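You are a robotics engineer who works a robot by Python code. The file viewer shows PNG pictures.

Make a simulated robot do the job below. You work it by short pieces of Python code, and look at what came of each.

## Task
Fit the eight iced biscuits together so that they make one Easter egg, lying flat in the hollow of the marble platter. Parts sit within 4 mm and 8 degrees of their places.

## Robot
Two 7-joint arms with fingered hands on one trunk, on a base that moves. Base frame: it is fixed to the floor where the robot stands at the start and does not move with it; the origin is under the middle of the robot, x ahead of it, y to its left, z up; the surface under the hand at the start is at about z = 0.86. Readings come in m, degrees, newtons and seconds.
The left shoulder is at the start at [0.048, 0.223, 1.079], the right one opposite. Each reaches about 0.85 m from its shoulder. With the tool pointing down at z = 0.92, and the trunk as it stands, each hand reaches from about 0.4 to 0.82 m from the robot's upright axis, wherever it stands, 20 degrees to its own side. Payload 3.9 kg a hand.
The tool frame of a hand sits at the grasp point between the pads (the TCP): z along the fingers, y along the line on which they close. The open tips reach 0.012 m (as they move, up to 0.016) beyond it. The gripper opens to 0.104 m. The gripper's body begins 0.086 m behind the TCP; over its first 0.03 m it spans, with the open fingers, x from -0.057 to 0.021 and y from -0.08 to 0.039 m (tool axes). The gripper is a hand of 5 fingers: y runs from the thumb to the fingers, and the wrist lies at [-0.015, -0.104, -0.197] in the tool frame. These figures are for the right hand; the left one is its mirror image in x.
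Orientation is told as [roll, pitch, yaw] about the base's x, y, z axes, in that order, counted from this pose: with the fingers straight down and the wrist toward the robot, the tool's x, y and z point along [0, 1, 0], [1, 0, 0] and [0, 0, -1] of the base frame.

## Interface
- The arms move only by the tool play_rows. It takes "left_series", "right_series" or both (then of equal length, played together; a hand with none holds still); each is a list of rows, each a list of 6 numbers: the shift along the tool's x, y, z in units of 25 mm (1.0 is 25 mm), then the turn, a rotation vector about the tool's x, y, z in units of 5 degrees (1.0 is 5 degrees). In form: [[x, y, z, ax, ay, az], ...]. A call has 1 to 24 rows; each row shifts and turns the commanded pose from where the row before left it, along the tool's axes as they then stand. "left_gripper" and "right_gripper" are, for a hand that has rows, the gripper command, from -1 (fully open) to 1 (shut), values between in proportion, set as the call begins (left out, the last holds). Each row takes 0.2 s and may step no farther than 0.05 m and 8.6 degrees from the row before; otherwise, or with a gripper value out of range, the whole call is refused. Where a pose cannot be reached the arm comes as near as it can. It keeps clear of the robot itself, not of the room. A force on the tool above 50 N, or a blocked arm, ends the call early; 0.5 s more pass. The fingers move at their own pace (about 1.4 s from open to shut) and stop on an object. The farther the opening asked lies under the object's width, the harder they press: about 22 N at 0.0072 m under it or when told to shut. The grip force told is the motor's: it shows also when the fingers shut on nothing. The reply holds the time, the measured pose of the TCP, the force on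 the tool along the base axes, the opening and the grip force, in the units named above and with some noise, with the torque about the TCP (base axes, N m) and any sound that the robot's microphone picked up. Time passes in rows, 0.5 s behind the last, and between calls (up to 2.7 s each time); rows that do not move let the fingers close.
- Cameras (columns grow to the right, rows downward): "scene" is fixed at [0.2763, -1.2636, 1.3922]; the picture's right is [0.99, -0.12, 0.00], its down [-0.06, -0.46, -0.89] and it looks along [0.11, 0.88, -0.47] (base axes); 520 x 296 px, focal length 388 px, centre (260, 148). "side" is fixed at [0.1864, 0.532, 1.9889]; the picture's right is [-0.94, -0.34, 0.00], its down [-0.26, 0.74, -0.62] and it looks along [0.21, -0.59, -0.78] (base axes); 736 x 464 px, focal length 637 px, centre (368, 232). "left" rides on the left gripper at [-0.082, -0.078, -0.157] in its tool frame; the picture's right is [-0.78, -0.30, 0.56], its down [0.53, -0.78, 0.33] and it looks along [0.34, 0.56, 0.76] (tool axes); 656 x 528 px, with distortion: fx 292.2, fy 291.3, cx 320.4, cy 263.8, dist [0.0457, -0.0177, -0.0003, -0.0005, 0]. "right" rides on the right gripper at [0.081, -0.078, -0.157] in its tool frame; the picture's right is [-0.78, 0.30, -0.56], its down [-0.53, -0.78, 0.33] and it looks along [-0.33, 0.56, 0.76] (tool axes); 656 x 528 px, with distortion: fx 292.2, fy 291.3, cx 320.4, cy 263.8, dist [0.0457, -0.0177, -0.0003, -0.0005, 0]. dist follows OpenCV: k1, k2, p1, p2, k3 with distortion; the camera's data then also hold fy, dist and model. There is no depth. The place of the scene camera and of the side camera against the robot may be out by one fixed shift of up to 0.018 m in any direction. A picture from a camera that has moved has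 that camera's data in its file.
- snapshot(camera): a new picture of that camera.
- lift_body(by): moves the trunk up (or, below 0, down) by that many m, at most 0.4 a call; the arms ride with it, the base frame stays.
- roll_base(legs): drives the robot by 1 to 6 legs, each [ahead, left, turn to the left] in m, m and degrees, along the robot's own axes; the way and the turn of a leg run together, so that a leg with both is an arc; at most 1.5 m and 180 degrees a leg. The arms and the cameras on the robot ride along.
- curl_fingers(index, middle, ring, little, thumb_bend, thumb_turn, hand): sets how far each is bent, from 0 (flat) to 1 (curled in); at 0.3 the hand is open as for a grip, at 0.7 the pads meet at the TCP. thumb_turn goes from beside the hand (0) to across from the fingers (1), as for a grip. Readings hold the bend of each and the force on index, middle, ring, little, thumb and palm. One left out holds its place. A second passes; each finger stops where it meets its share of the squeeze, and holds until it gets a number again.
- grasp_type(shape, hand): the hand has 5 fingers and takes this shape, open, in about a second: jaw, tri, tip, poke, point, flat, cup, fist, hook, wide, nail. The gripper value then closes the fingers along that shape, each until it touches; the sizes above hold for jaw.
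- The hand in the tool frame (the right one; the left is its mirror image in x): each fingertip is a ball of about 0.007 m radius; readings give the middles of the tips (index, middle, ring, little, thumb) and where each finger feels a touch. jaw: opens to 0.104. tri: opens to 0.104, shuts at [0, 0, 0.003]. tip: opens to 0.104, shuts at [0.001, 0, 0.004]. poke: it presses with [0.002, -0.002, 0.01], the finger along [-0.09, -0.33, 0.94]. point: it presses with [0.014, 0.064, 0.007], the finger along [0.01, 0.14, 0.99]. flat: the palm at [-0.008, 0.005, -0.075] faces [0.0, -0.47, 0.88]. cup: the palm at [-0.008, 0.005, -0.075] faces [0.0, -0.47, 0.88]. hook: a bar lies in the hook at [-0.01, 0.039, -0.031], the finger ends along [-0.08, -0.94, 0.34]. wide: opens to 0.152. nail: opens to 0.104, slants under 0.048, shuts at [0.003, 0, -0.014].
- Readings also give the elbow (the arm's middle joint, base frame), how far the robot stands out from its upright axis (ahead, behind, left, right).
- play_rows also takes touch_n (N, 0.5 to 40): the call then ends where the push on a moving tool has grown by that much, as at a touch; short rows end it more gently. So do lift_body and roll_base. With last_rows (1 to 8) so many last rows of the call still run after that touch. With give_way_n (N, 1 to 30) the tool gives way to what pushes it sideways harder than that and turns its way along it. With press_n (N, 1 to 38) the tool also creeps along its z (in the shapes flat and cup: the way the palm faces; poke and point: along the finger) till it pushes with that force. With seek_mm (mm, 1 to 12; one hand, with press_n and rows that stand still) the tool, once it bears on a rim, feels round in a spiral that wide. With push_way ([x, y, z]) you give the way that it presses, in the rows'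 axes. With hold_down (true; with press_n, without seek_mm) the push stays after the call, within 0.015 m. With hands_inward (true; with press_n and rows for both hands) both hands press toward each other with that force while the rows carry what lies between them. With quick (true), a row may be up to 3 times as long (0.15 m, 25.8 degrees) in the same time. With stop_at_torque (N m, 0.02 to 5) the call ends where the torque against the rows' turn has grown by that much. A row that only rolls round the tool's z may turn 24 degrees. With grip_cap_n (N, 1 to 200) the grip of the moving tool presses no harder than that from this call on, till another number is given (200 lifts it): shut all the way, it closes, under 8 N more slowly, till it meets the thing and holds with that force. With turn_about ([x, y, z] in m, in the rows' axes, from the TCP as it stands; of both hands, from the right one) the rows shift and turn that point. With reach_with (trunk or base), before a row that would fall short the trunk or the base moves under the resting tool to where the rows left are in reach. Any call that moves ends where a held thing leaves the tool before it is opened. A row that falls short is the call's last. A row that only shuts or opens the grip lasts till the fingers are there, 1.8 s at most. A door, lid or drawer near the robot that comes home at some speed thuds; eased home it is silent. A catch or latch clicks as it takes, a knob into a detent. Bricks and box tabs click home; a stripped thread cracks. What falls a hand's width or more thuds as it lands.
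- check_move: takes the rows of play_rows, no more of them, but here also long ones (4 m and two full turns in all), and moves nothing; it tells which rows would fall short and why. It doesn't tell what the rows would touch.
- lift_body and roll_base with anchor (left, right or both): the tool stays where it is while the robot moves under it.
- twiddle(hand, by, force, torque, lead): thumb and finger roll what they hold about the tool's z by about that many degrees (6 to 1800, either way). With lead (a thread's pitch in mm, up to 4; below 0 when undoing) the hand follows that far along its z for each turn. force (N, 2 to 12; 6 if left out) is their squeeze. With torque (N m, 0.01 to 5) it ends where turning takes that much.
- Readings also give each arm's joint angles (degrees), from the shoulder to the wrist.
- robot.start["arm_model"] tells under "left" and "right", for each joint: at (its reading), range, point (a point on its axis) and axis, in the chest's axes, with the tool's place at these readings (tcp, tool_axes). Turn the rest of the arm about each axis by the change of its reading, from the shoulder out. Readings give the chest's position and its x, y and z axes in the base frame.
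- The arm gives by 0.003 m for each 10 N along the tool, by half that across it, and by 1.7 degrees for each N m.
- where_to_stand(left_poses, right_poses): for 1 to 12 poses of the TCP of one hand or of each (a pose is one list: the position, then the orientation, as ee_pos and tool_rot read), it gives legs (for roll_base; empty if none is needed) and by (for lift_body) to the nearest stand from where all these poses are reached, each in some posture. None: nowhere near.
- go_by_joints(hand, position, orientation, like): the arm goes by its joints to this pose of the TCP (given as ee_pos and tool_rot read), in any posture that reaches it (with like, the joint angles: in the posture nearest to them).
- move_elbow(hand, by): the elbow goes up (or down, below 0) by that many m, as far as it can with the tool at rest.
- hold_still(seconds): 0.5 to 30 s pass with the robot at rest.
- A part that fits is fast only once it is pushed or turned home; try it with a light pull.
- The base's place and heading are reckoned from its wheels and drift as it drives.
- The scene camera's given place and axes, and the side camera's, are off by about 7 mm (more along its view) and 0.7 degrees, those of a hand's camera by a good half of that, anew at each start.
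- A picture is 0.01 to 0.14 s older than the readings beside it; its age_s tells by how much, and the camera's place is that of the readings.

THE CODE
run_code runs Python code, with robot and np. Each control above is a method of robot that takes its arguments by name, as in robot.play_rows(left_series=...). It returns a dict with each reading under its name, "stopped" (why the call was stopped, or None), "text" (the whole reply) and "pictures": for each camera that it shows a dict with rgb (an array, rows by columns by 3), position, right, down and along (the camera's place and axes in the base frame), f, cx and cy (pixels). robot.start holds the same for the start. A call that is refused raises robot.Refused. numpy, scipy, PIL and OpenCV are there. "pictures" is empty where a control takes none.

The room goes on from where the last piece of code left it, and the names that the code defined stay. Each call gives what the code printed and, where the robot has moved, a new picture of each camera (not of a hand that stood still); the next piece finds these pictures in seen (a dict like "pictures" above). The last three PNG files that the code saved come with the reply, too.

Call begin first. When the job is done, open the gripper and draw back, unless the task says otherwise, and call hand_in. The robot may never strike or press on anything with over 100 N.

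Request:
begin()

```text
The code runs in /workdir/runs/start0.
time_s: 0.0
left_ee_pos: [0.5028, -0.0491, 1.1468]
left_tool_rot: [0.0, 0.1, 0.0]
left_ft_force: [-0.1, 0.0, 0.2]
left_ft_torque: [-0.02, -0.02, -0.03]
left_width: 0.1036
left_gripper_force: 0.0
left_shape: jaw
left_bend: [0.3, 0.3, 0.3, 0.3, 0.3, 0.97]
left_finger forces: [0.0, 0.0, 0.0, 0.0, 0.1, 0.1]
left_fingertips: [[-0.0055, 0.0582, 0.0026], [0.011, 0.0594, 0.0034], [0.0283, 0.0602, -0.0003], [0.0428, 0.0571, -0.0188], [-0.0001, -0.0587, 0.0023]]
left_joint angles: [114.4, 3.0, -60.7, 80.6, 63.5, -112.4, 67.1]
left_elbow: [0.3576, 0.2208, 1.1828]
right_ee_pos: [0.3881, -0.4226, 1.1572]
right_tool_rot: [0.0, 0.1, 0.0]
right_ft_force: [-0.1, -0.7, 0.8]
right_ft_torque: [0.02, 0.01, 0.03]
right_width: 0.1037
right_gripper_force: 0.0
right_shape: jaw
right_bend: [0.3, 0.3, 0.3, 0.3, 0.3, 0.97]
right_finger forces: [0.0, 0.1, 0.0, 0.0, 0.0, 0.0]
right_fingertips: [[0.006, 0.0574, 0.0035], [-0.0101, 0.0591, 0.0039], [-0.0282, 0.0589, 0.0004], [-0.0425, 0.0571, -0.019], [0.0002, -0.0595, 0.0012]]
right_joint angles: [99.3, 72.7, -32.1, 103.9, 85.5, -115.4, 25.0]
right_elbow: [0.1558, -0.5342, 1.1007]
trunk travel left (down, up): [-0.2, 0.191]
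robot x, y, heading: [0.0032, 0.0012, 0.1]
stands out: [0.578, 0.415, 0.292, 0.607]
chest position: [0.0096, -0.0027, 1.0845]
chest axes: [[0.9912, 0.0003, -0.1327], [0.0, 1.0, 0.0022], [0.1327, -0.0022, 0.9912]]
at 0 s; pictures: scene, right, left, side
```

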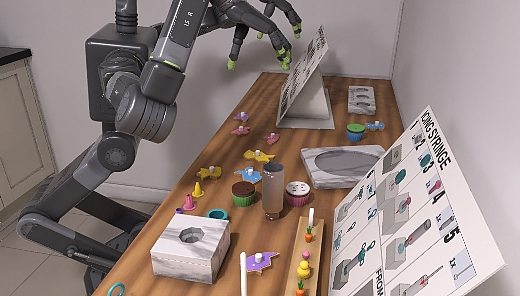

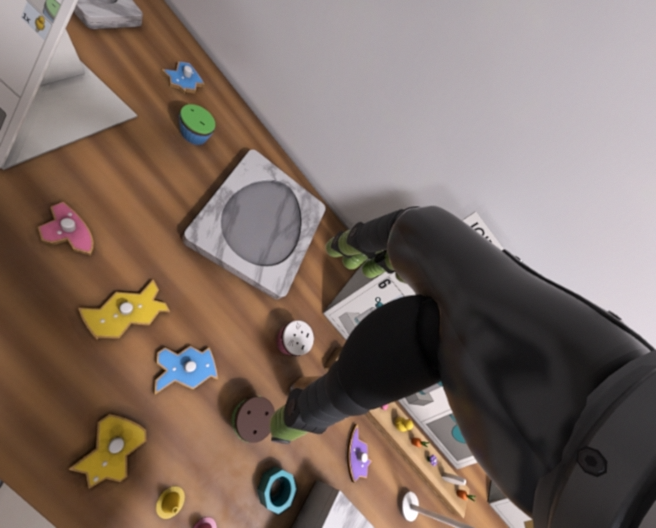

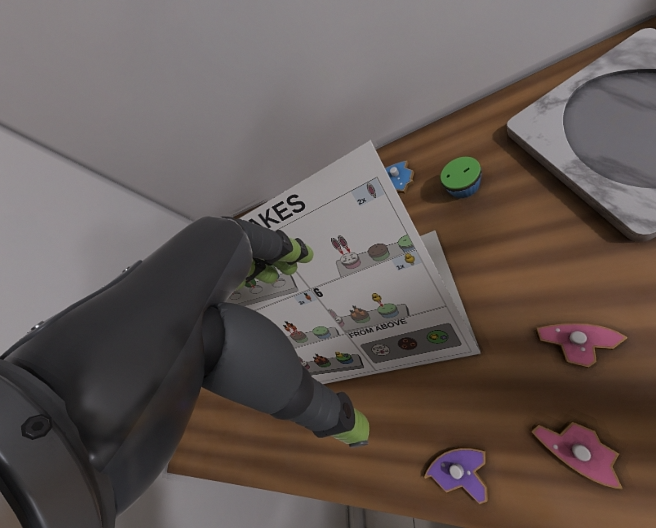

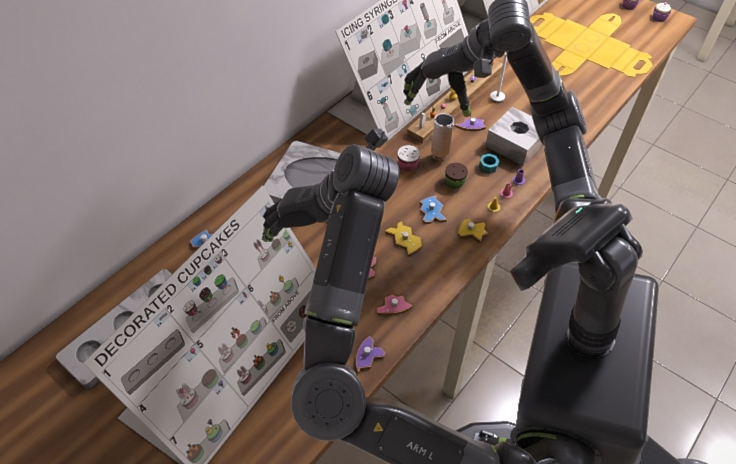

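```python
import numpy as np, cv2, os, pickle
from PIL import Image
print(os.getcwd())
S=robot.start
for k,v in S.items():
    if k not in('pictures','text'): print(k, v)
for n,p in S['pictures'].items():
    print(n,{k:(v if k!='rgb' else v.shape) for k,v in p.items()})
def save(name,img,s=1):
    im=Image.fromarray(np.asarray(img).astype(np.uint8))
    if s!=1: im=im.resize((int(im.width*s),int(im.height*s)),Image.BICUBIC)
    im.save(name)
for n in ['scene','side','right']:
    save(n+'_0.png',S['pictures'][n]['rgb'],2.5 if n!='side' else 2)
```

```text
/workdir/runs/start0
stopped None
time_s 0.0
left_ee_pos [0.5028, -0.0491, 1.1468]
left_tool_rot [0.0, 0.1, 0.0]
left_ft_force [-0.1, 0.0, 0.2]
left_ft_torque [-0.02, -0.02, -0.03]
left_width 0.1036
left_gripper_force 0.0
left_shape jaw
left_bend [0.3, 0.3, 0.3, 0.3, 0.3, 0.97]
left_finger forces [0.0, 0.0, 0.0, 0.0, 0.1, 0.1]
left_fingertips [[-0.0055, 0.0582, 0.0026], [0.011, 0.0594, 0.0034], [0.0283, 0.0602, -0.0003], [0.0428, 0.0571, -0.0188], [-0.0001, -0.0587, 0.0023]]
left_joint angles [114.4, 3.0, -60.7, 80.6, 63.5, -112.4, 67.1]
left_elbow [0.3576, 0.2208, 1.1828]
right_ee_pos [0.3881, -0.4226, 1.1572]
right_tool_rot [0.0, 0.1, 0.0]
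right_ft_force [-0.1, -0.7, 0.8]
right_ft_torque [0.02, 0.01, 0.03]
right_width 0.1037
right_gripper_force 0.0
right_shape jaw
right_bend [0.3, 0.3, 0.3, 0.3, 0.3, 0.97]
right_finger forces [0.0, 0.1, 0.0, 0.0, 0.0, 0.0]
right_fingertips [[0.006, 0.0574, 0.0035], [-0.0101, 0.0591, 0.0039], [-0.0282, 0.0589, 0.0004], [-0.0425, 0.0571, -0.019], [0.0002, -0.0595, 0.0012]]
right_joint angles [99.3, 72.7, -32.1, 103.9, 85.5, -115.4, 25.0]
right_elbow [0.1558, -0.5342, 1.1007]
trunk travel left (down, up) [-0.2, 0.191]
robot x, y, heading [0.0032, 0.0012, 0.1]
stands out [0.578, 0.415, 0.292, 0.607]
chest position [0.0096, -0.0027, 1.0845]
chest axes [[0.9912, 0.0003, -0.1327], [0.0, 1.0, 0.0022], [0.1327, -0.0022, 0.9912]]
arm_model {'left': {'at': [114.38, 3.02, -60.67, 80.65, 63.54, -112.43, 67.07], 'range': [[-66.0, 170.0], [-23.0, 147.0], [-147.0, 147.0], [2.0, 144.0], [-164.0, 164.0], [-115.0, 115.0], [-172.0, 172.0]], 'point': [[0.0385, 0.1559, 0.0001], [0.0385, 0.2254, 0.0], [0.1278, 0.2307, 0.0406], [0.3331, 0.2255, 0.1447], [0.3504, 0.1472, 0.2024], [0.3481, -0.0275, 0.3109], [0.3867, -0.0276, 0.2718]], 'axis': [[-0.0003, -1.0, 0.0022], [-0.414, 0.0021, 0.9103], [-0.909, -0.0533, -0.4133], [0.3843, -0.4909, -0.7819], [0.0114, 0.8493, -0.5277], [-0.6553, -0.3923, -0.6455], [-0.7025, 0.0024, 0.7117]], 'slides': [False, False, False, False, False, False, False], 'tcp': [0.4778, -0.0431, 0.1294], 'tool_axes': [[-0.0003, 1.0, -0.0037], [0.9911, 0.0008, 0.1328], [0.1328, -0.0036, -0.9911]]}, 'right': {'at': [99.29, 72.74, -32.1, 103.93, 85.49, -115.38, 24.98], 'range': [[-66.0, 170.0], [-23.0, 147.0], [-147.0, 147.0], [2.0, 144.0], [-164.0, 164.0], [-115.0, 115.0], [-172.0, 172.0]], 'point': [[0.0384, -0.1511, 0.0008], [0.0384, -0.2206, 0.001], [0.0671, -0.3145, 0.0059], [0.1414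, -0.5303, 0.0358], [0.1761, -0.5108, 0.1263], [0.2341, -0.4317, 0.307], [0.2727, -0.4319, 0.2679]], 'axis': [[-0.0003, -1.0, 0.0022], [0.1628, -0.0022, -0.9866], [0.2925, -0.9549, 0.0504], [-0.8848, -0.2502, 0.3931], [0.2818, 0.3847, 0.879], [0.3004, -0.9054, 0.3], [0.7025, -0.0027, -0.7117]], 'slides': [False, False, False, False, False, False, False], 'tcp': [0.3638, -0.4174, 0.1254], 'tool_axes': [[0.0001, 1.0, -0.0037], [0.9911, 0.0004, 0.1327], [0.1327, -0.0037, -0.9911]]}}
scene {'position': array([ 0.2763, -1.2636,  1.3922]), 'right': array([ 0.9922, -0.125 ,  0.    ]), 'down': array([-0.0582, -0.4616, -0.8852]), 'along': array([ 0.1107,  0.8782, -0.4652]), 'f': 388.0, 'cx': 260.0, 'cy': 148.0, 'age_s': 0.043, 'rgb': (296, 520, 3)}
right {'position': array([ 0.3104, -0.3408,  1.3128]), 'right': array([ 0.2978, -0.7756,  0.5565]), 'down': array([-0.7769, -0.5357, -0.3308]), 'along': array([ 0.5547, -0.3339, -0.7621]), 'f': 292.2, 'cx': 320.4, 'cy': 263.8, 'fy': 291.3, 'dist': array([ 0.0457, -0.0177, -0.0003, -0.0005,  0.    ]), 'model': 'radial', 'age_s': 0.054, 'rgb': (528, 656, 3)}
left {'position': array([ 0.4234, -0.13  ,  1.3042]), 'right': array([-0.2955, -0.7764, -0.5567]), 'down': array([-0.7767,  0.5345, -0.3332]), 'along': array([ 0.5562,  0.3339, -0.761 ]), 'f': 292.2, 'cx': 320.4, 'cy': 263.8, 'fy': 291.3, 'dist': array([ 0.0457, -0.0177, -0.0003, -0.0005,  0.    ]), 'model': 'radial', 'age_s': 0.046, 'rgb': (528, 656, 3)}
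side {'position': array([0.1864, 0.532 , 1.9889]), 'right': array([-0.9418, -0.3363,  0.    ]), 'down': array([-0.2628,  0.7359, -0.624 ]), 'along': array([ 0.2098, -0.5876, -0.7814]), 'f': 637.4, 'cx': 368.0, 'cy': 232.0, 'age_s': 0.092, 'rgb': (464, 736, 3)}
at 0 s; pictures: scene_0.png, side_0.png, right_0.png
```

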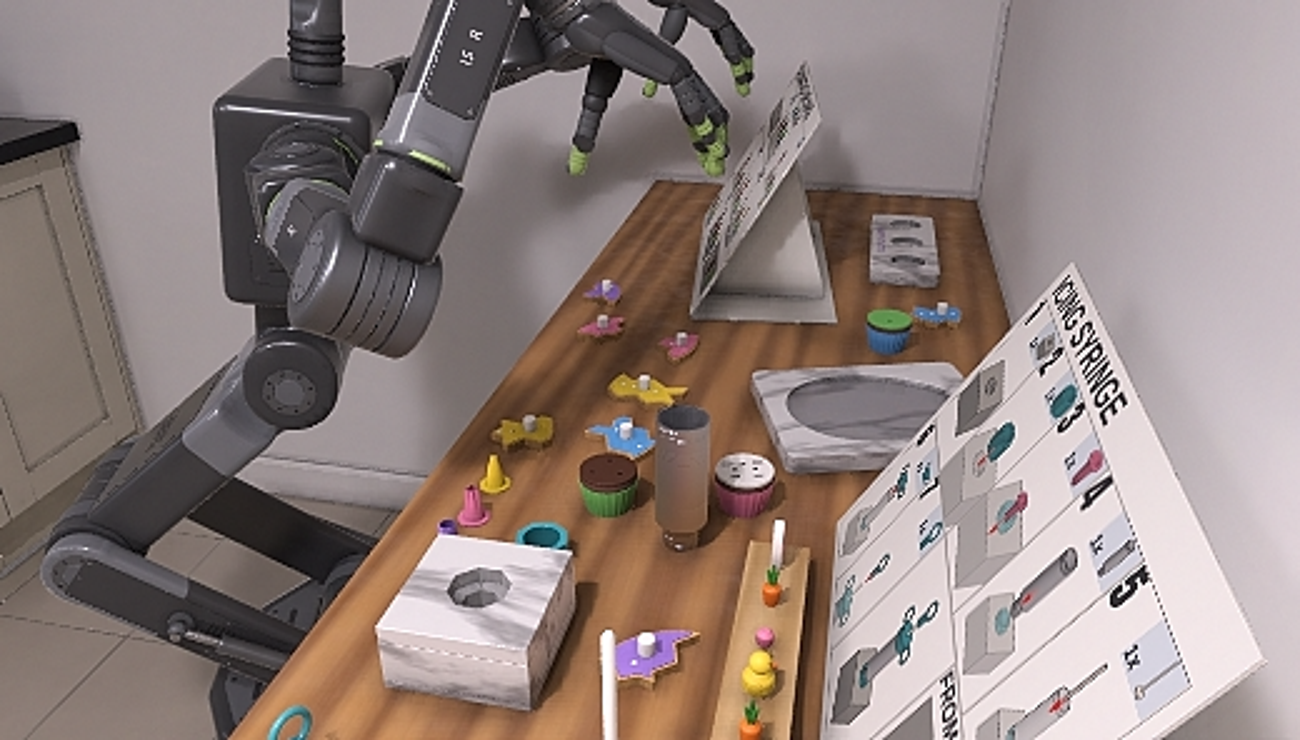

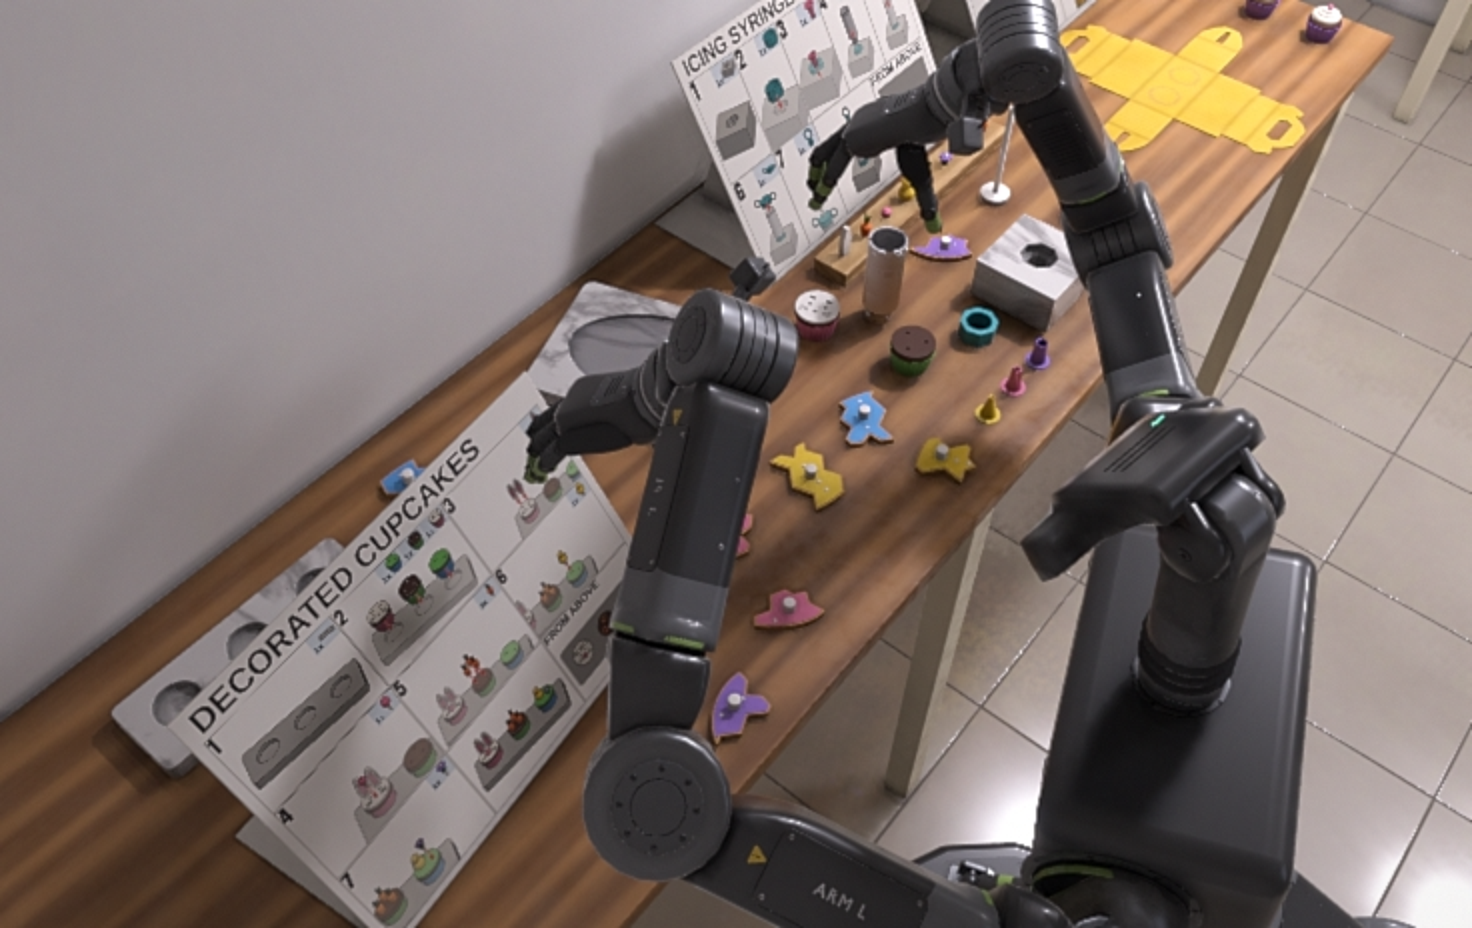

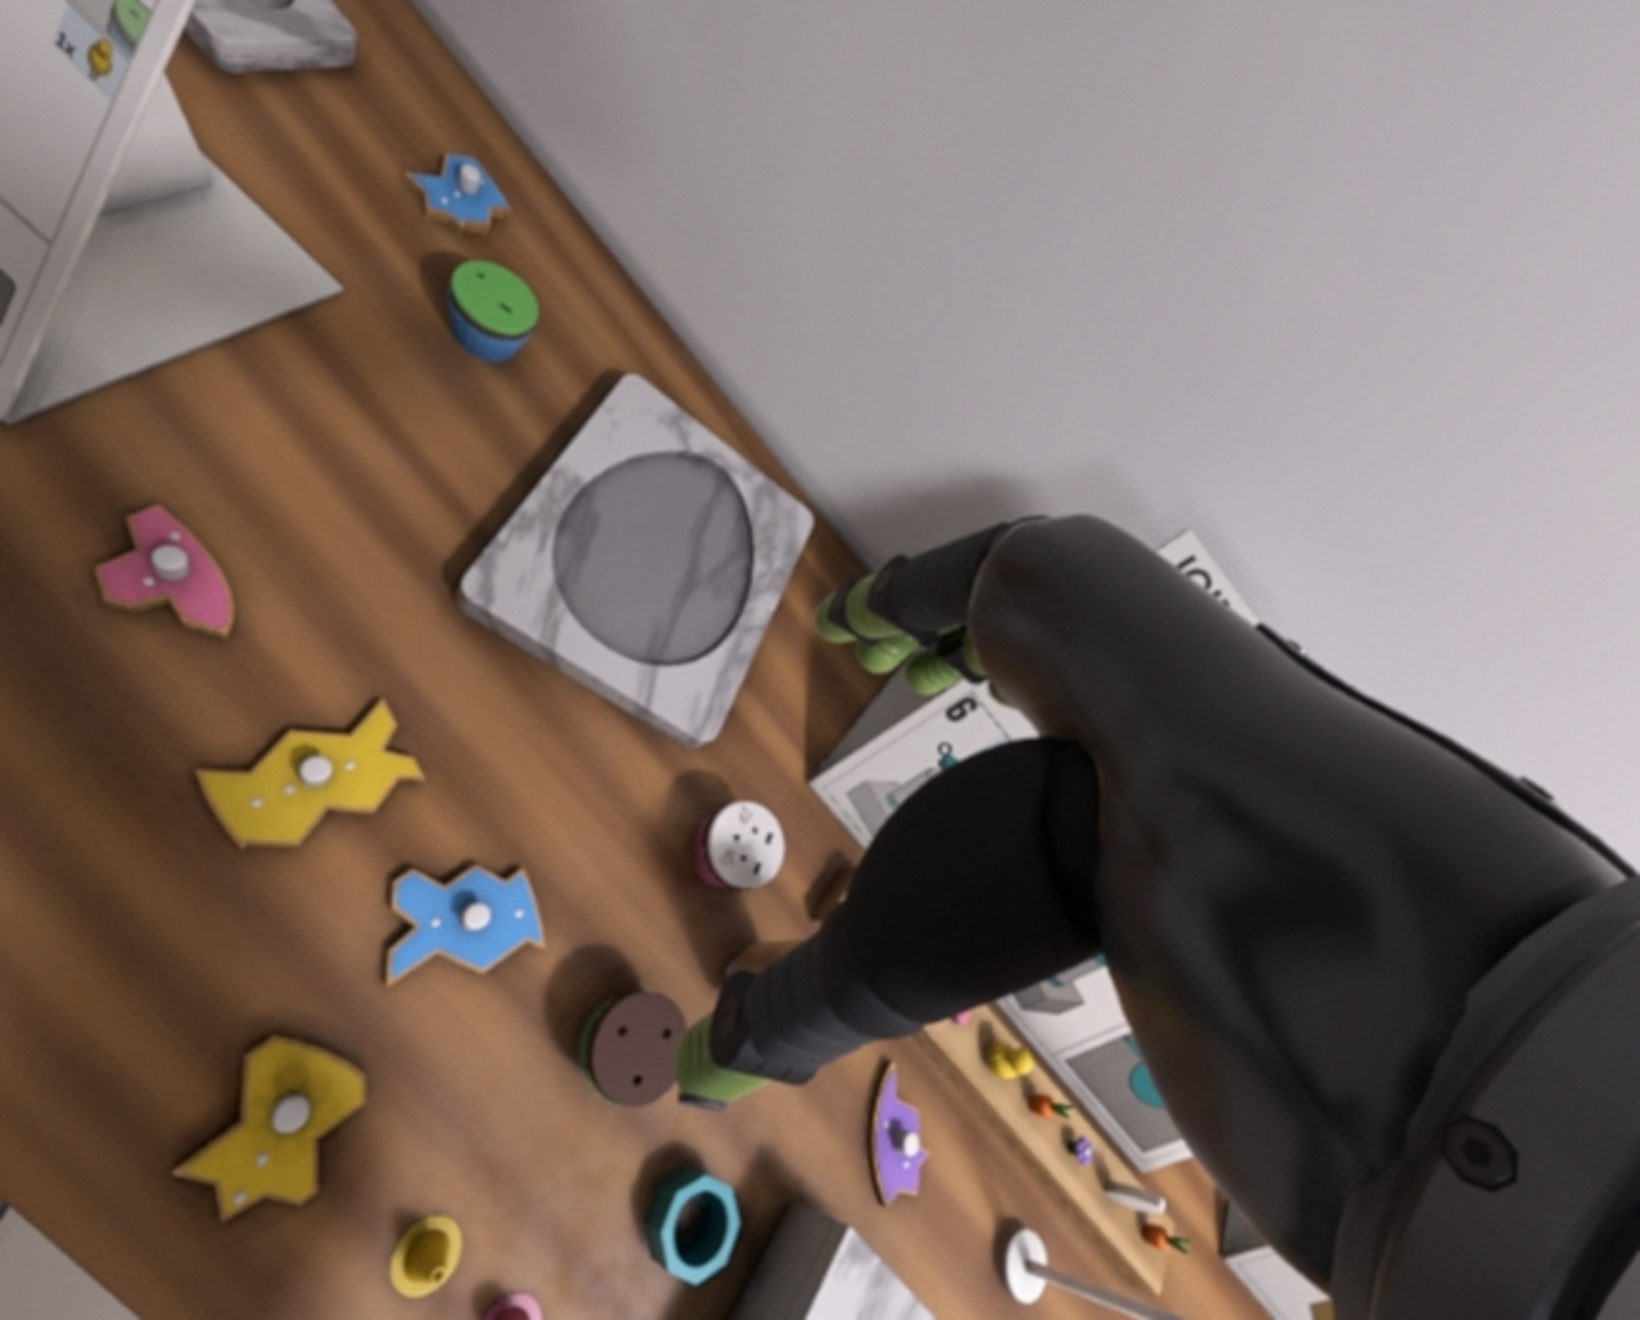

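```python
from scipy.spatial.transform import Rotation as Rot
R0=np.array([[0,1,0],[1,0,0],[0,0,-1]],float).T  # columns tool x,y,z
def rpy2R(rpy):
    return Rot.from_euler('xyz',rpy,degrees=True).as_matrix()@R0
def R2rpy(R):
    return Rot.from_matrix(R@R0.T).as_euler('xyz',degrees=True)
def camR(c): return np.array([c['right'],c['down'],c['along']],float)  # rows
def proj(c,P):
    P=np.asarray(P,float); q=(P-np.asarray(c['position']))@camR(c).T
    x=q[...,0]/q[...,2]; y=q[...,1]/q[...,2]
    if 'dist' in c:
        k1,k2,p1,p2,k3=c['dist']; r2=x*x+y*y; r2c=np.minimum(r2,2.6)
        f=1+k1*r2c+k2*r2c**2+k3*r2c**3
        x,y=x*f+2*p1*x*y+p2*(r2+2*x*x), y*f+p1*(r2+2*y*y)+2*p2*x*y
    u=c['f']*x+c['cx']; v=c.get('fy',c['f'])*y+c['cy']
    u=np.where(q[...,2]>0,u,-1e4)
    return np.stack([u,v],-1)
def ray(c,uv):
    uv=np.asarray(uv,float).reshape(-1,2)
    K=np.array([[c['f'],0,c['cx']],[0,c.get('fy',c['f']),c['cy']],[0,0,1]])
    d=np.array(c['dist'],float) if 'dist' in c else np.zeros(5)
    n=cv2.undistortPointsIter(uv.reshape(-1,1,2),K,d,None,None,(3,50,1e-9)).reshape(-1,2)
    r=np.c_[n,np.ones(len(n))]@camR(c)
    return r/np.linalg.norm(r,axis=1,keepdims=True)
def onz(c,uv,z):
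    r=ray(c,uv); p=np.asarray(c['position']); t=(z-p[2])/r[:,2]
    return p+r*t[:,None]
def tri(obs):
    A=np.zeros((3,3));b=np.zeros(3)
    for c,uv in obs:
        r=ray(c,uv)[0]; M=np.eye(3)-np.outer(r,r); A+=M; b+=M@np.asarray(c['position'])
    P=np.linalg.solve(A,b)
    return P,[np.round(proj(c,P)-np.array(uv),1) for c,uv in obs]
def ortho(c,x0,x1,y0,y1,z,res=0.001,interp=cv2.INTER_CUBIC):
    # image up = +x, image right = -y
    xs=x1-(np.arange(int(round((x1-x0)/res)))+0.5)*res; ys=y1-(np.arange(int(round((y1-y0)/res)))+0.5)*res
    X,Y=np.meshgrid(xs,ys,indexing='ij')
    uv=proj(c,np.stack([X,Y,np.full_like(X,z)],-1)).astype(np.float32)
    return cv2.remap(np.ascontiguousarray(c['rgb']),uv[...,0],uv[...,1],interp)
def grid(im,x0,x1,y0,y1,res,step=0.05):
    im=im.copy()
    for x in np.arange(np.ceil(x0/step)*step,x1,step):
        r=int(round((x1-x)/res)); cv2.line(im,(0,r),(im.shape[1],r),(255,255,255),1) if False else None
        cv2.putText(im,'%.2f'%x,(2,r+4),cv2.FONT_HERSHEY_SIMPLEX,0.4,(0,255,255),1)
        for y in np.arange(np.ceil(y0/step)*step,y1,step):
            cc=int(round((y1-y)/res)); cv2.drawMarker(im,(cc,r),(0,255,255),cv2.MARKER_CROSS,5,1)
    for y in np.arange(np.ceil(y0/step)*step,y1,step):
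        cc=int(round((y1-y)/res)); cv2.putText(im,'%.2f'%y,(cc-18,12),cv2.FONT_HERSHEY_SIMPLEX,0.4,(0,255,255),1)
    return im
P0=S['pictures']
B=(0.15,0.95,-0.85,0.35)
for n in ['right','left','side']:
    save('o_'+n+'.png',grid(ortho(P0[n],*B,0.865),*B,0.001))
for nm,o in dict(pink=[('right',(68,225)),('left',(578,337)),('scene',(273,135))],blue2=[('right',(188,71)),('left',(393,172)),('scene',(377,123)),('side',(203,238))],
   yel=[('right',(126,308)),('scene',(258,152)),('side',(405,235))],blue1=[('right',(190.5,366.5)),('scene',(250.5,171.5)),('side',(432,205))]).items():
    print(nm,tri([(P0[a],b) for a,b in o]))
```

```text
pink (array([ 0.45723029, -0.19637912,  0.87084485]), [array([-2. ,  2.2]), array([1.6, 2.3]), array([ 1.9, -0.5])])
blue2 (array([ 0.81117641, -0.15017831,  0.88048807]), [array([0.9, 2.1]), array([ 3.2, -2.5]), array([ 2.1, -3. ]), array([1.3, 5.6])])
yel (array([ 0.39756939, -0.31261959,  0.88215352]), [array([3.6, 3.9]), array([ 2.5, -2. ]), array([1.6, 3.1])])
blue1 (array([ 0.36625606, -0.41621643,  0.88208823]), [array([3.2, 4.3]), array([ 3. , -1.9]), array([1.3, 3.2])])
at 0 s; pictures: o_right.png, o_left.png, o_side.png
```

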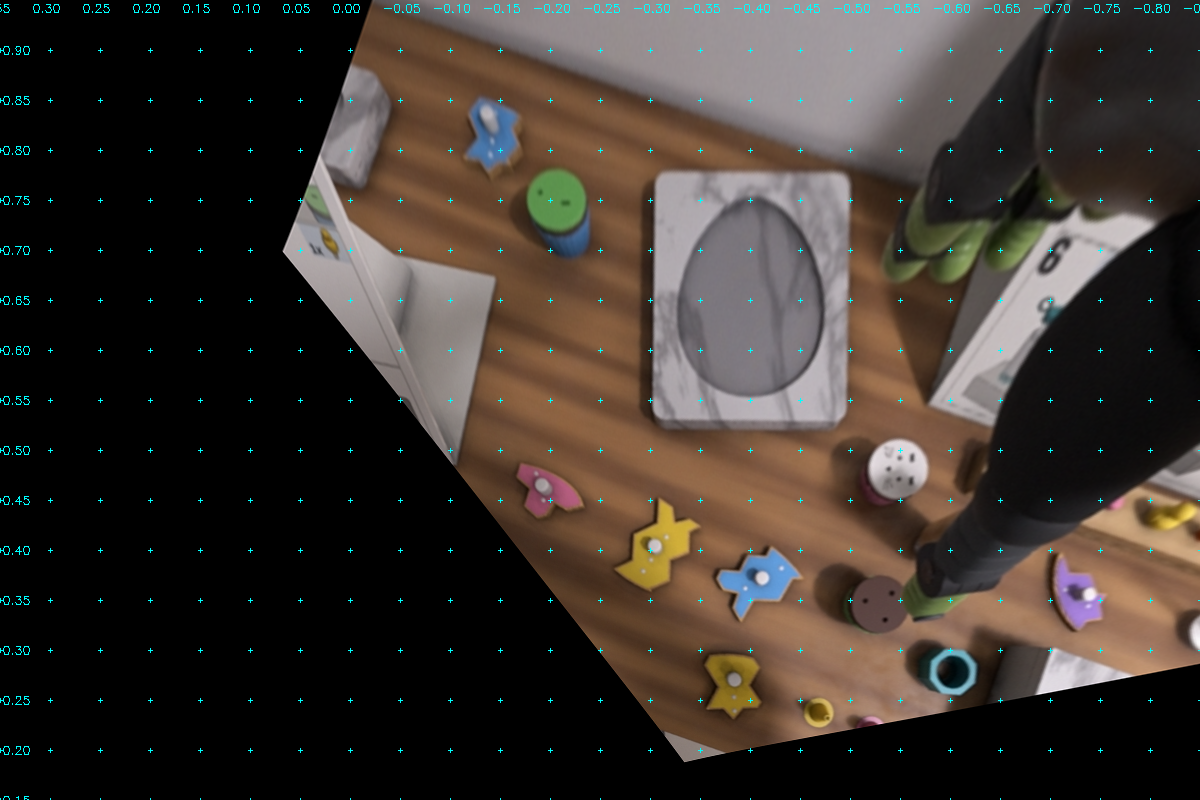

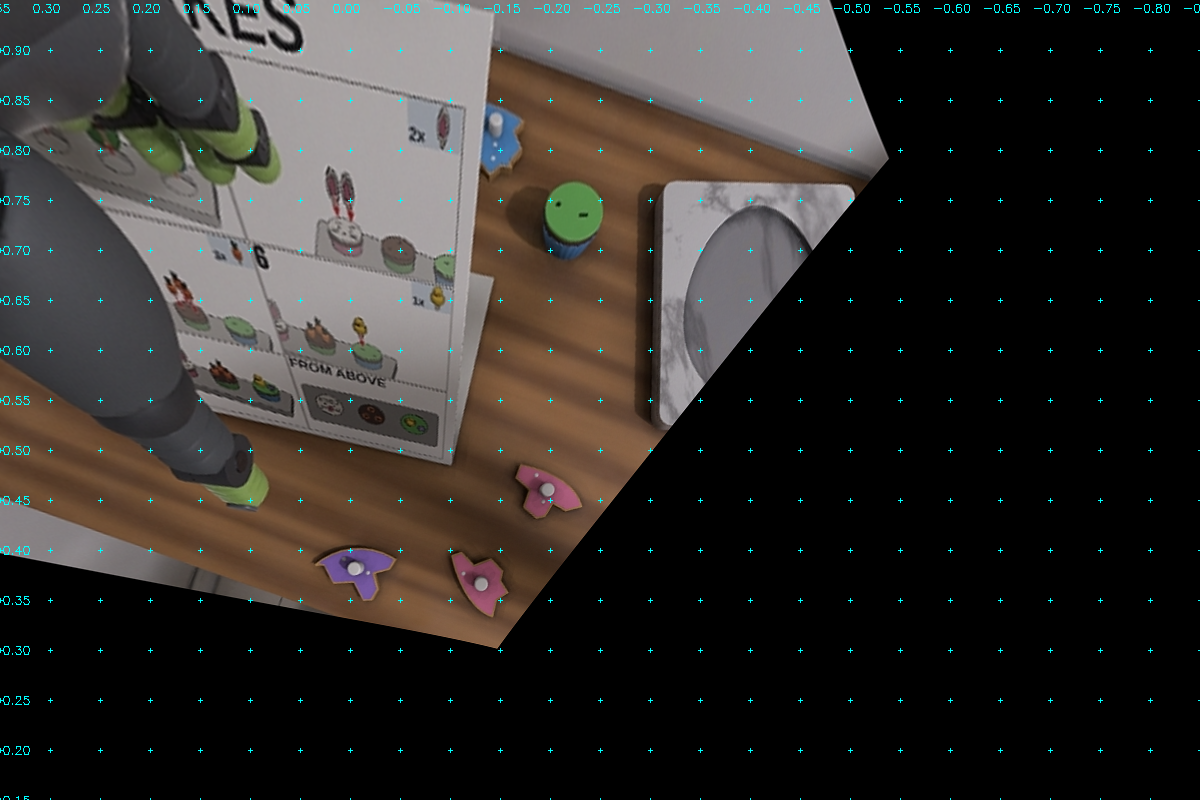

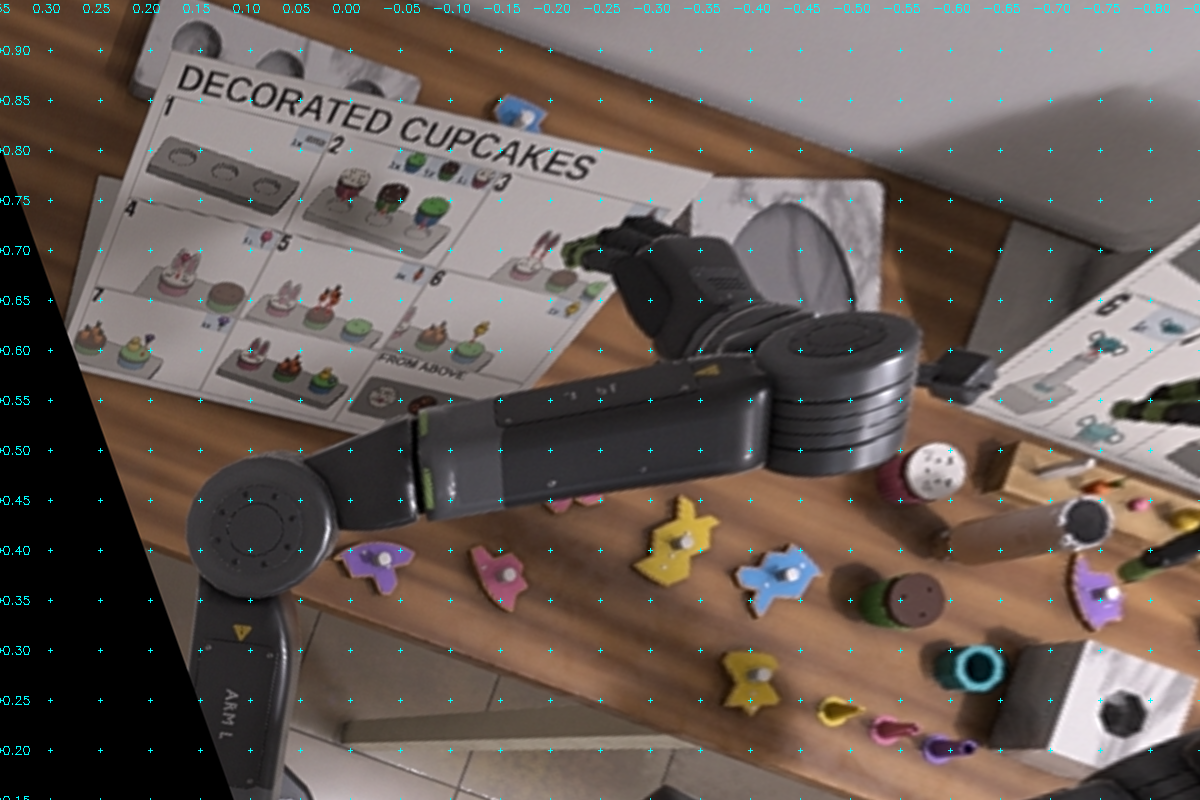

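```python
import time
for nm,o in dict(syr_sign_TL=[('scene',(429,105)),('side',(336,30)),('right',(476,212))],
  syr_sign_BL=[('scene',(335,209)),('side',(390,138)),('right',(324,313))],
  cup_sign_TR=[('scene',(322,25)),('left',(370,141)),('side',(264,186))],
  cup_sign_BR=[('scene',(277,127)),('left',(481,353)),('right',(2,169))],
  tube_top=[('scene',(273,167)),('side',(444,120))],
  green=[('scene',(355,127)),('left',(461,174)),('right',(197,119))],
  white=[('scene',(298,187)),('side',(408,152)),('right',(298,337))],
  brown=[('scene',(243,188)),('side',(456,171)),('right',(255,419))],
  v2=[('scene',(258,255)),('side',(473,121)),('right',(364,457))],
  ).items():
    print(nm,tri([(P0[a],b) for a,b in o]))
print(onz(P0['scene'],[(429,105)],1.1), onz(P0['side'],[(84,360)],1.12))
ST={'last':S}
LOG=[]
def upd(r):
    ST['last']=r; LOG.append({k:v for k,v in r.items() if k not in('pictures',)}); return r
def pose(h='right',r=None):
    r=r or ST['last']; return np.array(r[h+'_ee_pos'],float), rpy2R(r[h+'_tool_rot'])
def mkrows(p0,Ra,p1,Rb,step=0.03,dstep=7.0,n=None,ease=False):
    rv=Rot.from_matrix(Ra.T@Rb).as_rotvec()
    d=np.linalg.norm(p1-p0); a=np.degrees(np.linalg.norm(rv))
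    if n is None: n=max(1,int(np.ceil(d/step-1e-9)),int(np.ceil(a/dstep-1e-9)))
    s=np.linspace(0,1,n+1)
    rows=[]
    for i in range(n):
        Ri=Ra@Rot.from_rotvec(rv*s[i]).as_matrix()
        sh=Ri.T@((p1-p0)*(s[i+1]-s[i]))
        rows.append([float(x) for x in np.r_[sh/0.025,np.degrees(rv*(s[i+1]-s[i]))/5]])
    return rows
def brief(r,h='right'):
    print('t',r['time_s'],'stop',r['stopped'],'pos',r[h+'_ee_pos'],'rot',r[h+'_tool_rot'],'F',r[h+'_ft_force'],'w',r[h+'_width'],'gf',r[h+'_gripper_force'],'q',r[h+'_joint angles'],'elb',r[h+'_elbow'])
def chk(h,p1,rpy,frm=None):
    p0,Ra=frm or pose(h)
    rows=mkrows(p0,Ra,np.array(p1,float),rpy2R(rpy),step=0.04,dstep=8)
    if len(rows)>24: rows=mkrows(p0,Ra,np.array(p1,float),rpy2R(rpy),n=24)
    return robot.check_move(**{h+'_series':rows})
r=chk('right',[0.62,-0.42,0.98],[0,0,0]); print(r)
```

```text
syr_sign_TL (array([ 0.67904197, -0.63015405,  1.13341325]), [array([ 3.4, -3.7]), array([-0. ,  4.4]), array([2.7, 3.3])])
syr_sign_BL (array([ 0.53367776, -0.58800774,  0.8784984 ]), [array([ 2. , -3.3]), array([-2.2,  5.3]), array([5.4, 6.5])])
cup_sign_TR (array([ 0.60199607, -0.12560283,  1.17082765]), [array([-0.3,  4.3]), array([-23.3, -10.8]), array([ 6.5, -1.4])])
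cup_sign_BR (array([ 0.48487398, -0.10073194,  0.85344433]), [array([ 1.5, -0.6]), array([0.2, 0.9]), array([-2. ,  2.8])])
tube_top (array([ 0.39367194, -0.59039651,  0.99140187]), [array([ 2.9, -0.7]), array([2.4, 1.1])])
green (array([ 0.70916934, -0.21698629,  0.89640674]), [array([ 1.8, -1.5]), array([0.6, 1. ]), array([-1.5,  2.8])])
white (array([ 0.46294942, -0.53598417,  0.90572599]), [array([ 3.3, -2.3]), array([1.1, 4. ]), array([3.5, 3.5])])
brown (array([ 0.33872454, -0.52025384,  0.90124495]), [array([ 3.5, -1.6]), array([1.4, 3.3]), array([3.4, 4.2])])
v2 (array([ 0.34834308, -0.72554734,  0.88601589]), [array([ 4.3, -1. ]), array([0.4, 1.9]), array([1.5, 5.1])])
[[ 0.71354349 -0.56719472  1.1       ]] [[0.73900806 0.25411406 1.12      ]]
{'stopped': None, 'text': 'every row is in reach\nright fingertips at the last pose, as now bent (base frame): [[0.677, -0.413, 0.978], [0.678, -0.43, 0.977], [0.678, -0.447, 0.981], [0.676, -0.462, 1.0], [0.56, -0.419, 0.979]]', 'every row is in reach': '', 'right fingertips at the last pose, as now bent (base frame)': [[0.677, -0.413, 0.978], [0.678, -0.43, 0.977], [0.678, -0.447, 0.981], [0.676, -0.462, 1.0], [0.56, -0.419, 0.979]], 'pictures': {}}
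at 0 s; pictures: scene, side
```

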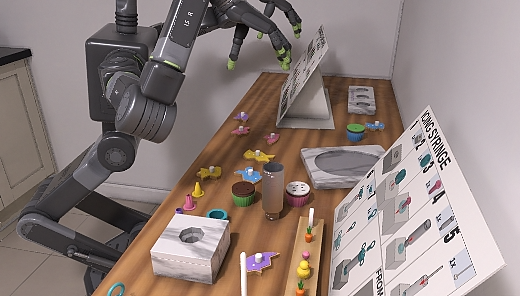

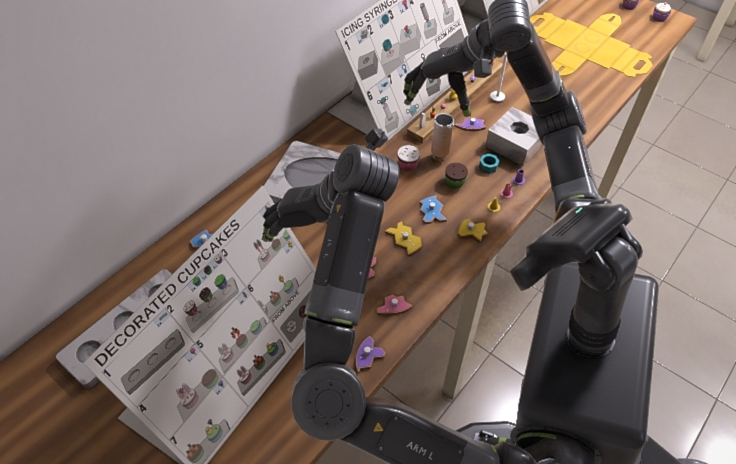

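```python
print(tri([(P0['scene'],(322,25)),(P0['left'],(370,141))]))
def play(h,rows,**kw):
    r=None
    for i in range(0,len(rows),24):
        r=upd(robot.play_rows(**{h+'_series':rows[i:i+24]},**kw))
        if r['stopped']: print('STOPPED',r['stopped']); break
    return r
def move(h,p1,rpy=None,R=None,step=0.025,dstep=6.0,n=None,pad=0,**kw):
    p0,Ra=pose(h)
    Rb=R if R is not None else (rpy2R(rpy) if rpy is not None else Ra)
    rows=mkrows(p0,Ra,np.array(p1,float),Rb,step,dstep,n)+[[0]*6]*pad
    return play(h,rows,**kw)
print(chk('left',[0.38,0.28,1.16],[0,0,20])['text'])
r=move('left',[0.46,-0.03,1.16],[0,0,0]); brief(r,'left')
r=move('left',[0.38,0.28,1.16],[0,0,20]); brief(r,'left')
print(r['text'])
```

```text
(array([ 0.59153919, -0.13447286,  1.17556384]), [array([-2.9,  3.3]), array([-10.2, -16.9])])
every row is in reach
left fingertips at the last pose, as now bent (base frame): [[0.434, 0.296, 1.158], [0.43, 0.313, 1.157], [0.425, 0.329, 1.161], [0.417, 0.342, 1.18], [0.322, 0.262, 1.159]]
t 1.7 stop None pos [0.4572, -0.0284, 1.1615] rot [0.1, 0.1, 0.0] F [-0.3, 0.1, -0.3] w 0.1039 gf 0.0 q [118.6, 8.2, -62.6, 89.9, 72.9, -114.1, 74.3] elb [0.3463, 0.2521, 1.2114]
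t 5.5 stop None pos [0.3816, 0.2799, 1.1585] rot [0.0, -0.4, 20.0] F [-0.5, -0.6, -0.6] w 0.1039 gf 0.1 q [145.9, 61.2, -87.7, 117.8, 95.1, -109.1, 72.3] elb [0.1618, 0.5014, 1.2135]
time_s: 5.5
left_ee_pos: [0.3816, 0.2799, 1.1585]
left_tool_rot: [0.0, -0.4, 20.0]
left_ft_force: [-0.5, -0.6, -0.6]
left_ft_torque: [0.0, -0.01, -0.03]
left_width: 0.1039
left_gripper_force: 0.1
left_shape: jaw
left_bend: [0.3, 0.3, 0.3, 0.3, 0.3, 0.97]
left_finger forces: [0.0, 0.0, 0.1, 0.0, 0.0, 0.2]
left_fingertips: [[-0.0055, 0.0582, 0.0026], [0.011, 0.0594, 0.0034], [0.0283, 0.0602, -0.0003], [0.0428, 0.0571, -0.0188], [-0.0001, -0.0587, 0.0023]]
left_joint angles: [145.9, 61.2, -87.7, 117.8, 95.1, -109.1, 72.3]
left_elbow: [0.1618, 0.5014, 1.2135]
right_ee_pos: [0.3878, -0.4227, 1.1569]
right_tool_rot: [0.1, 0.1, 0.0]
right_ft_force: [0.1, 0.7, -0.8]
right_ft_torque: [-0.01, -0.01, -0.03]
right_width: 0.1036
right_gripper_force: 0.0
right_shape: jaw
right_bend: [0.3, 0.3, 0.3, 0.3, 0.3, 0.97]
right_finger forces: [0.1, 0.0, 0.0, 0.0, 0.0, 0.0]
right_fingertips: [[0.006, 0.0574, 0.0035], [-0.0101, 0.0591, 0.0039], [-0.0282, 0.0589, 0.0004], [-0.0425, 0.0571, -0.019], [0.0002, -0.0595, 0.0012]]
right_joint angles: [99.5, 73.5, -33.2, 103.8, 85.9, -114.4, 24.7]
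right_elbow: [0.1515, -0.5326, 1.0959]
left joints allow a turn about the tool's z of: [140.0, -70.0]
trunk travel left (down, up): [-0.2, 0.191]
robot x, y, heading: [0.0032, 0.0012, 0.1]
stands out: [0.464, 0.415, 0.567, 0.606]
chest position: [0.0087, -0.0004, 1.0838]
chest axes: [[0.9915, 0.0001, -0.1302], [0.0, 1.0, 0.0006], [0.1302, -0.0006, 0.9915]]
at 6 s; pictures: scene, left, side
```

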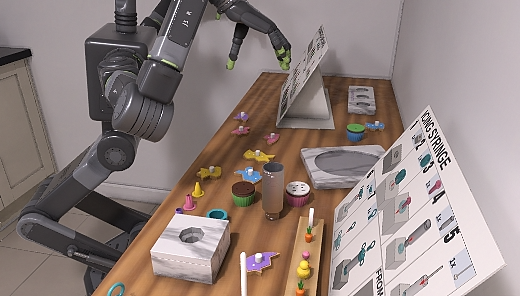

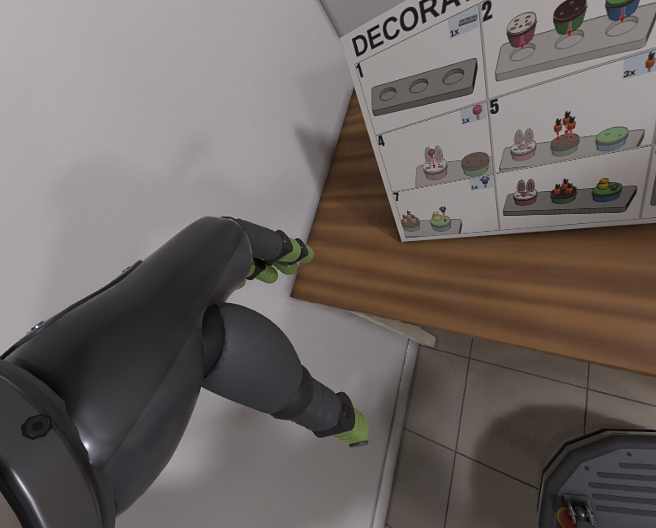

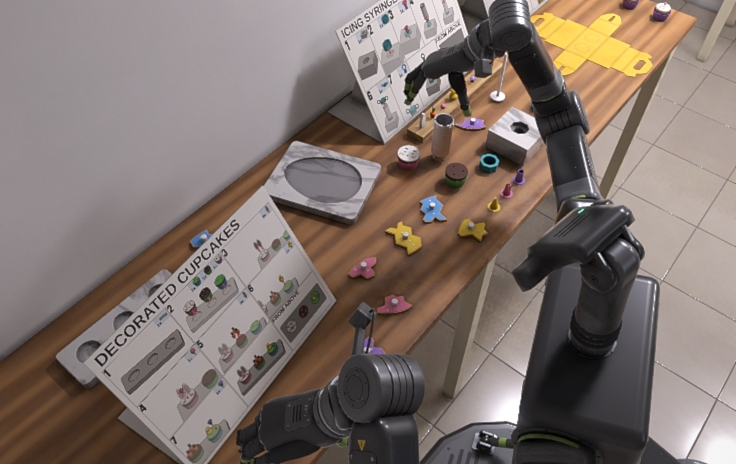

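```python
print(onz(seen['left'],[(292,296),(355,88),(656,378)],0.86))
VIEWS=[]
def snap(tag,h='right',show=False):
    r=robot.snapshot(camera=h); c=dict(r['pictures'][h]); c['tag']=tag; c['hand']=h
    c['tcp']=pose(h); c['read']={k:v for k,v in ST['last'].items() if k!='pictures'}
    VIEWS.append(c)
    if show: save('v_%s.png'%tag,c['rgb'],1.5)
    return c
r=move('right',[0.55,-0.40,1.08],[0,0,0],pad=2); brief(r); c=snap('a0',show=True)
print(robot.snapshot(camera='right').keys())
r=move('right',[0.66,-0.42,1.0],[0,0,0],pad=2); brief(r); c=snap('a1',show=True)
print(r['text'])
```

```text
[[0.52620227 0.55206932 0.86      ]
 [1.03292455 0.37251671 0.86      ]
 [0.35106775 0.07542398 0.86      ]]
t 8.6 stop None pos [0.5498, -0.3988, 1.0792] rot [0.1, 0.1, 0.0] F [-0.7, -0.1, -0.1] w 0.1036 gf 0.2 q [93.2, 58.7, -44.9, 87.4, 69.5, -97.0, 19.3] elb [0.2307, -0.4977, 1.0819]
dict_keys(['stopped', 'text', 'taken', 'pictures'])
t 10.4 stop None pos [0.6607, -0.4211, 1.0012] rot [-0.4, 0.0, 0.0] F [0.1, -0.6, -1.1] w 0.1036 gf 0.1 q [90.1, 46.4, -48.5, 61.7, 61.4, -81.6, 6.3] elb [0.2814, -0.4503, 1.0622]
time_s: 10.4
left_ee_pos: [0.3814, 0.2798, 1.1583]
left_tool_rot: [0.0, -0.4, 20.1]
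left_ft_force: [-0.5, -0.4, -0.3]
left_mean force: [-0.57, 0.04, 0.0]
left_ft_torque: [-0.02, -0.01, 0.04]
left_width: 0.1039
left_gripper_force: 0.0
left_shape: jaw
left_bend: [0.3, 0.3, 0.3, 0.3, 0.3, 0.97]
left_finger forces: [0.0, 0.1, 0.0, 0.0, 0.0, 0.0]
left_fingertips: [[-0.0055, 0.0582, 0.0026], [0.011, 0.0594, 0.0034], [0.0283, 0.0602, -0.0003], [0.0428, 0.0571, -0.0188], [-0.0001, -0.0587, 0.0023]]
left_joint angles: [145.9, 61.2, -87.7, 118.1, 95.1, -109.1, 72.6]
left_elbow: [0.1635, 0.5007, 1.2107]
right_ee_pos: [0.6607, -0.4211, 1.0012]
right_tool_rot: [-0.4, 0.0, 0.0]
right_ft_force: [0.1, -0.6, -1.1]
right_mean force: [0.35, 0.17, -0.04]
right_ft_torque: [0.02, 0.02, 0.02]
right_width: 0.1036
right_gripper_force: 0.1
right_shape: jaw
right_bend: [0.3, 0.3, 0.3, 0.3, 0.3, 0.97]
right_finger forces: [0.1, 0.1, 0.0, 0.0, 0.0, 0.1]
right_fingertips: [[0.006, 0.0574, 0.0035], [-0.0101, 0.0591, 0.0039], [-0.0282, 0.0589, 0.0004], [-0.0425, 0.0571, -0.019], [0.0002, -0.0595, 0.0012]]
right_joint angles: [90.1, 46.4, -48.5, 61.7, 61.4, -81.6, 6.3]
right_elbow: [0.2814, -0.4503, 1.0622]
right joints allow a turn about the tool's z of: [90.0, -40.0]
trunk travel left (down, up): [-0.2, 0.191]
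robot x, y, heading: [0.0032, 0.0012, 0.1]
stands out: [0.736, 0.414, 0.567, 0.527]
chest position: [0.009, -0.0002, 1.0857]
chest axes: [[0.9915, 0.0, -0.13], [0.0, 1.0, 0.0003], [0.13, -0.0003, 0.9915]]
at 10 s; pictures: scene, right, side, v_a0.png, v_a1.png
```

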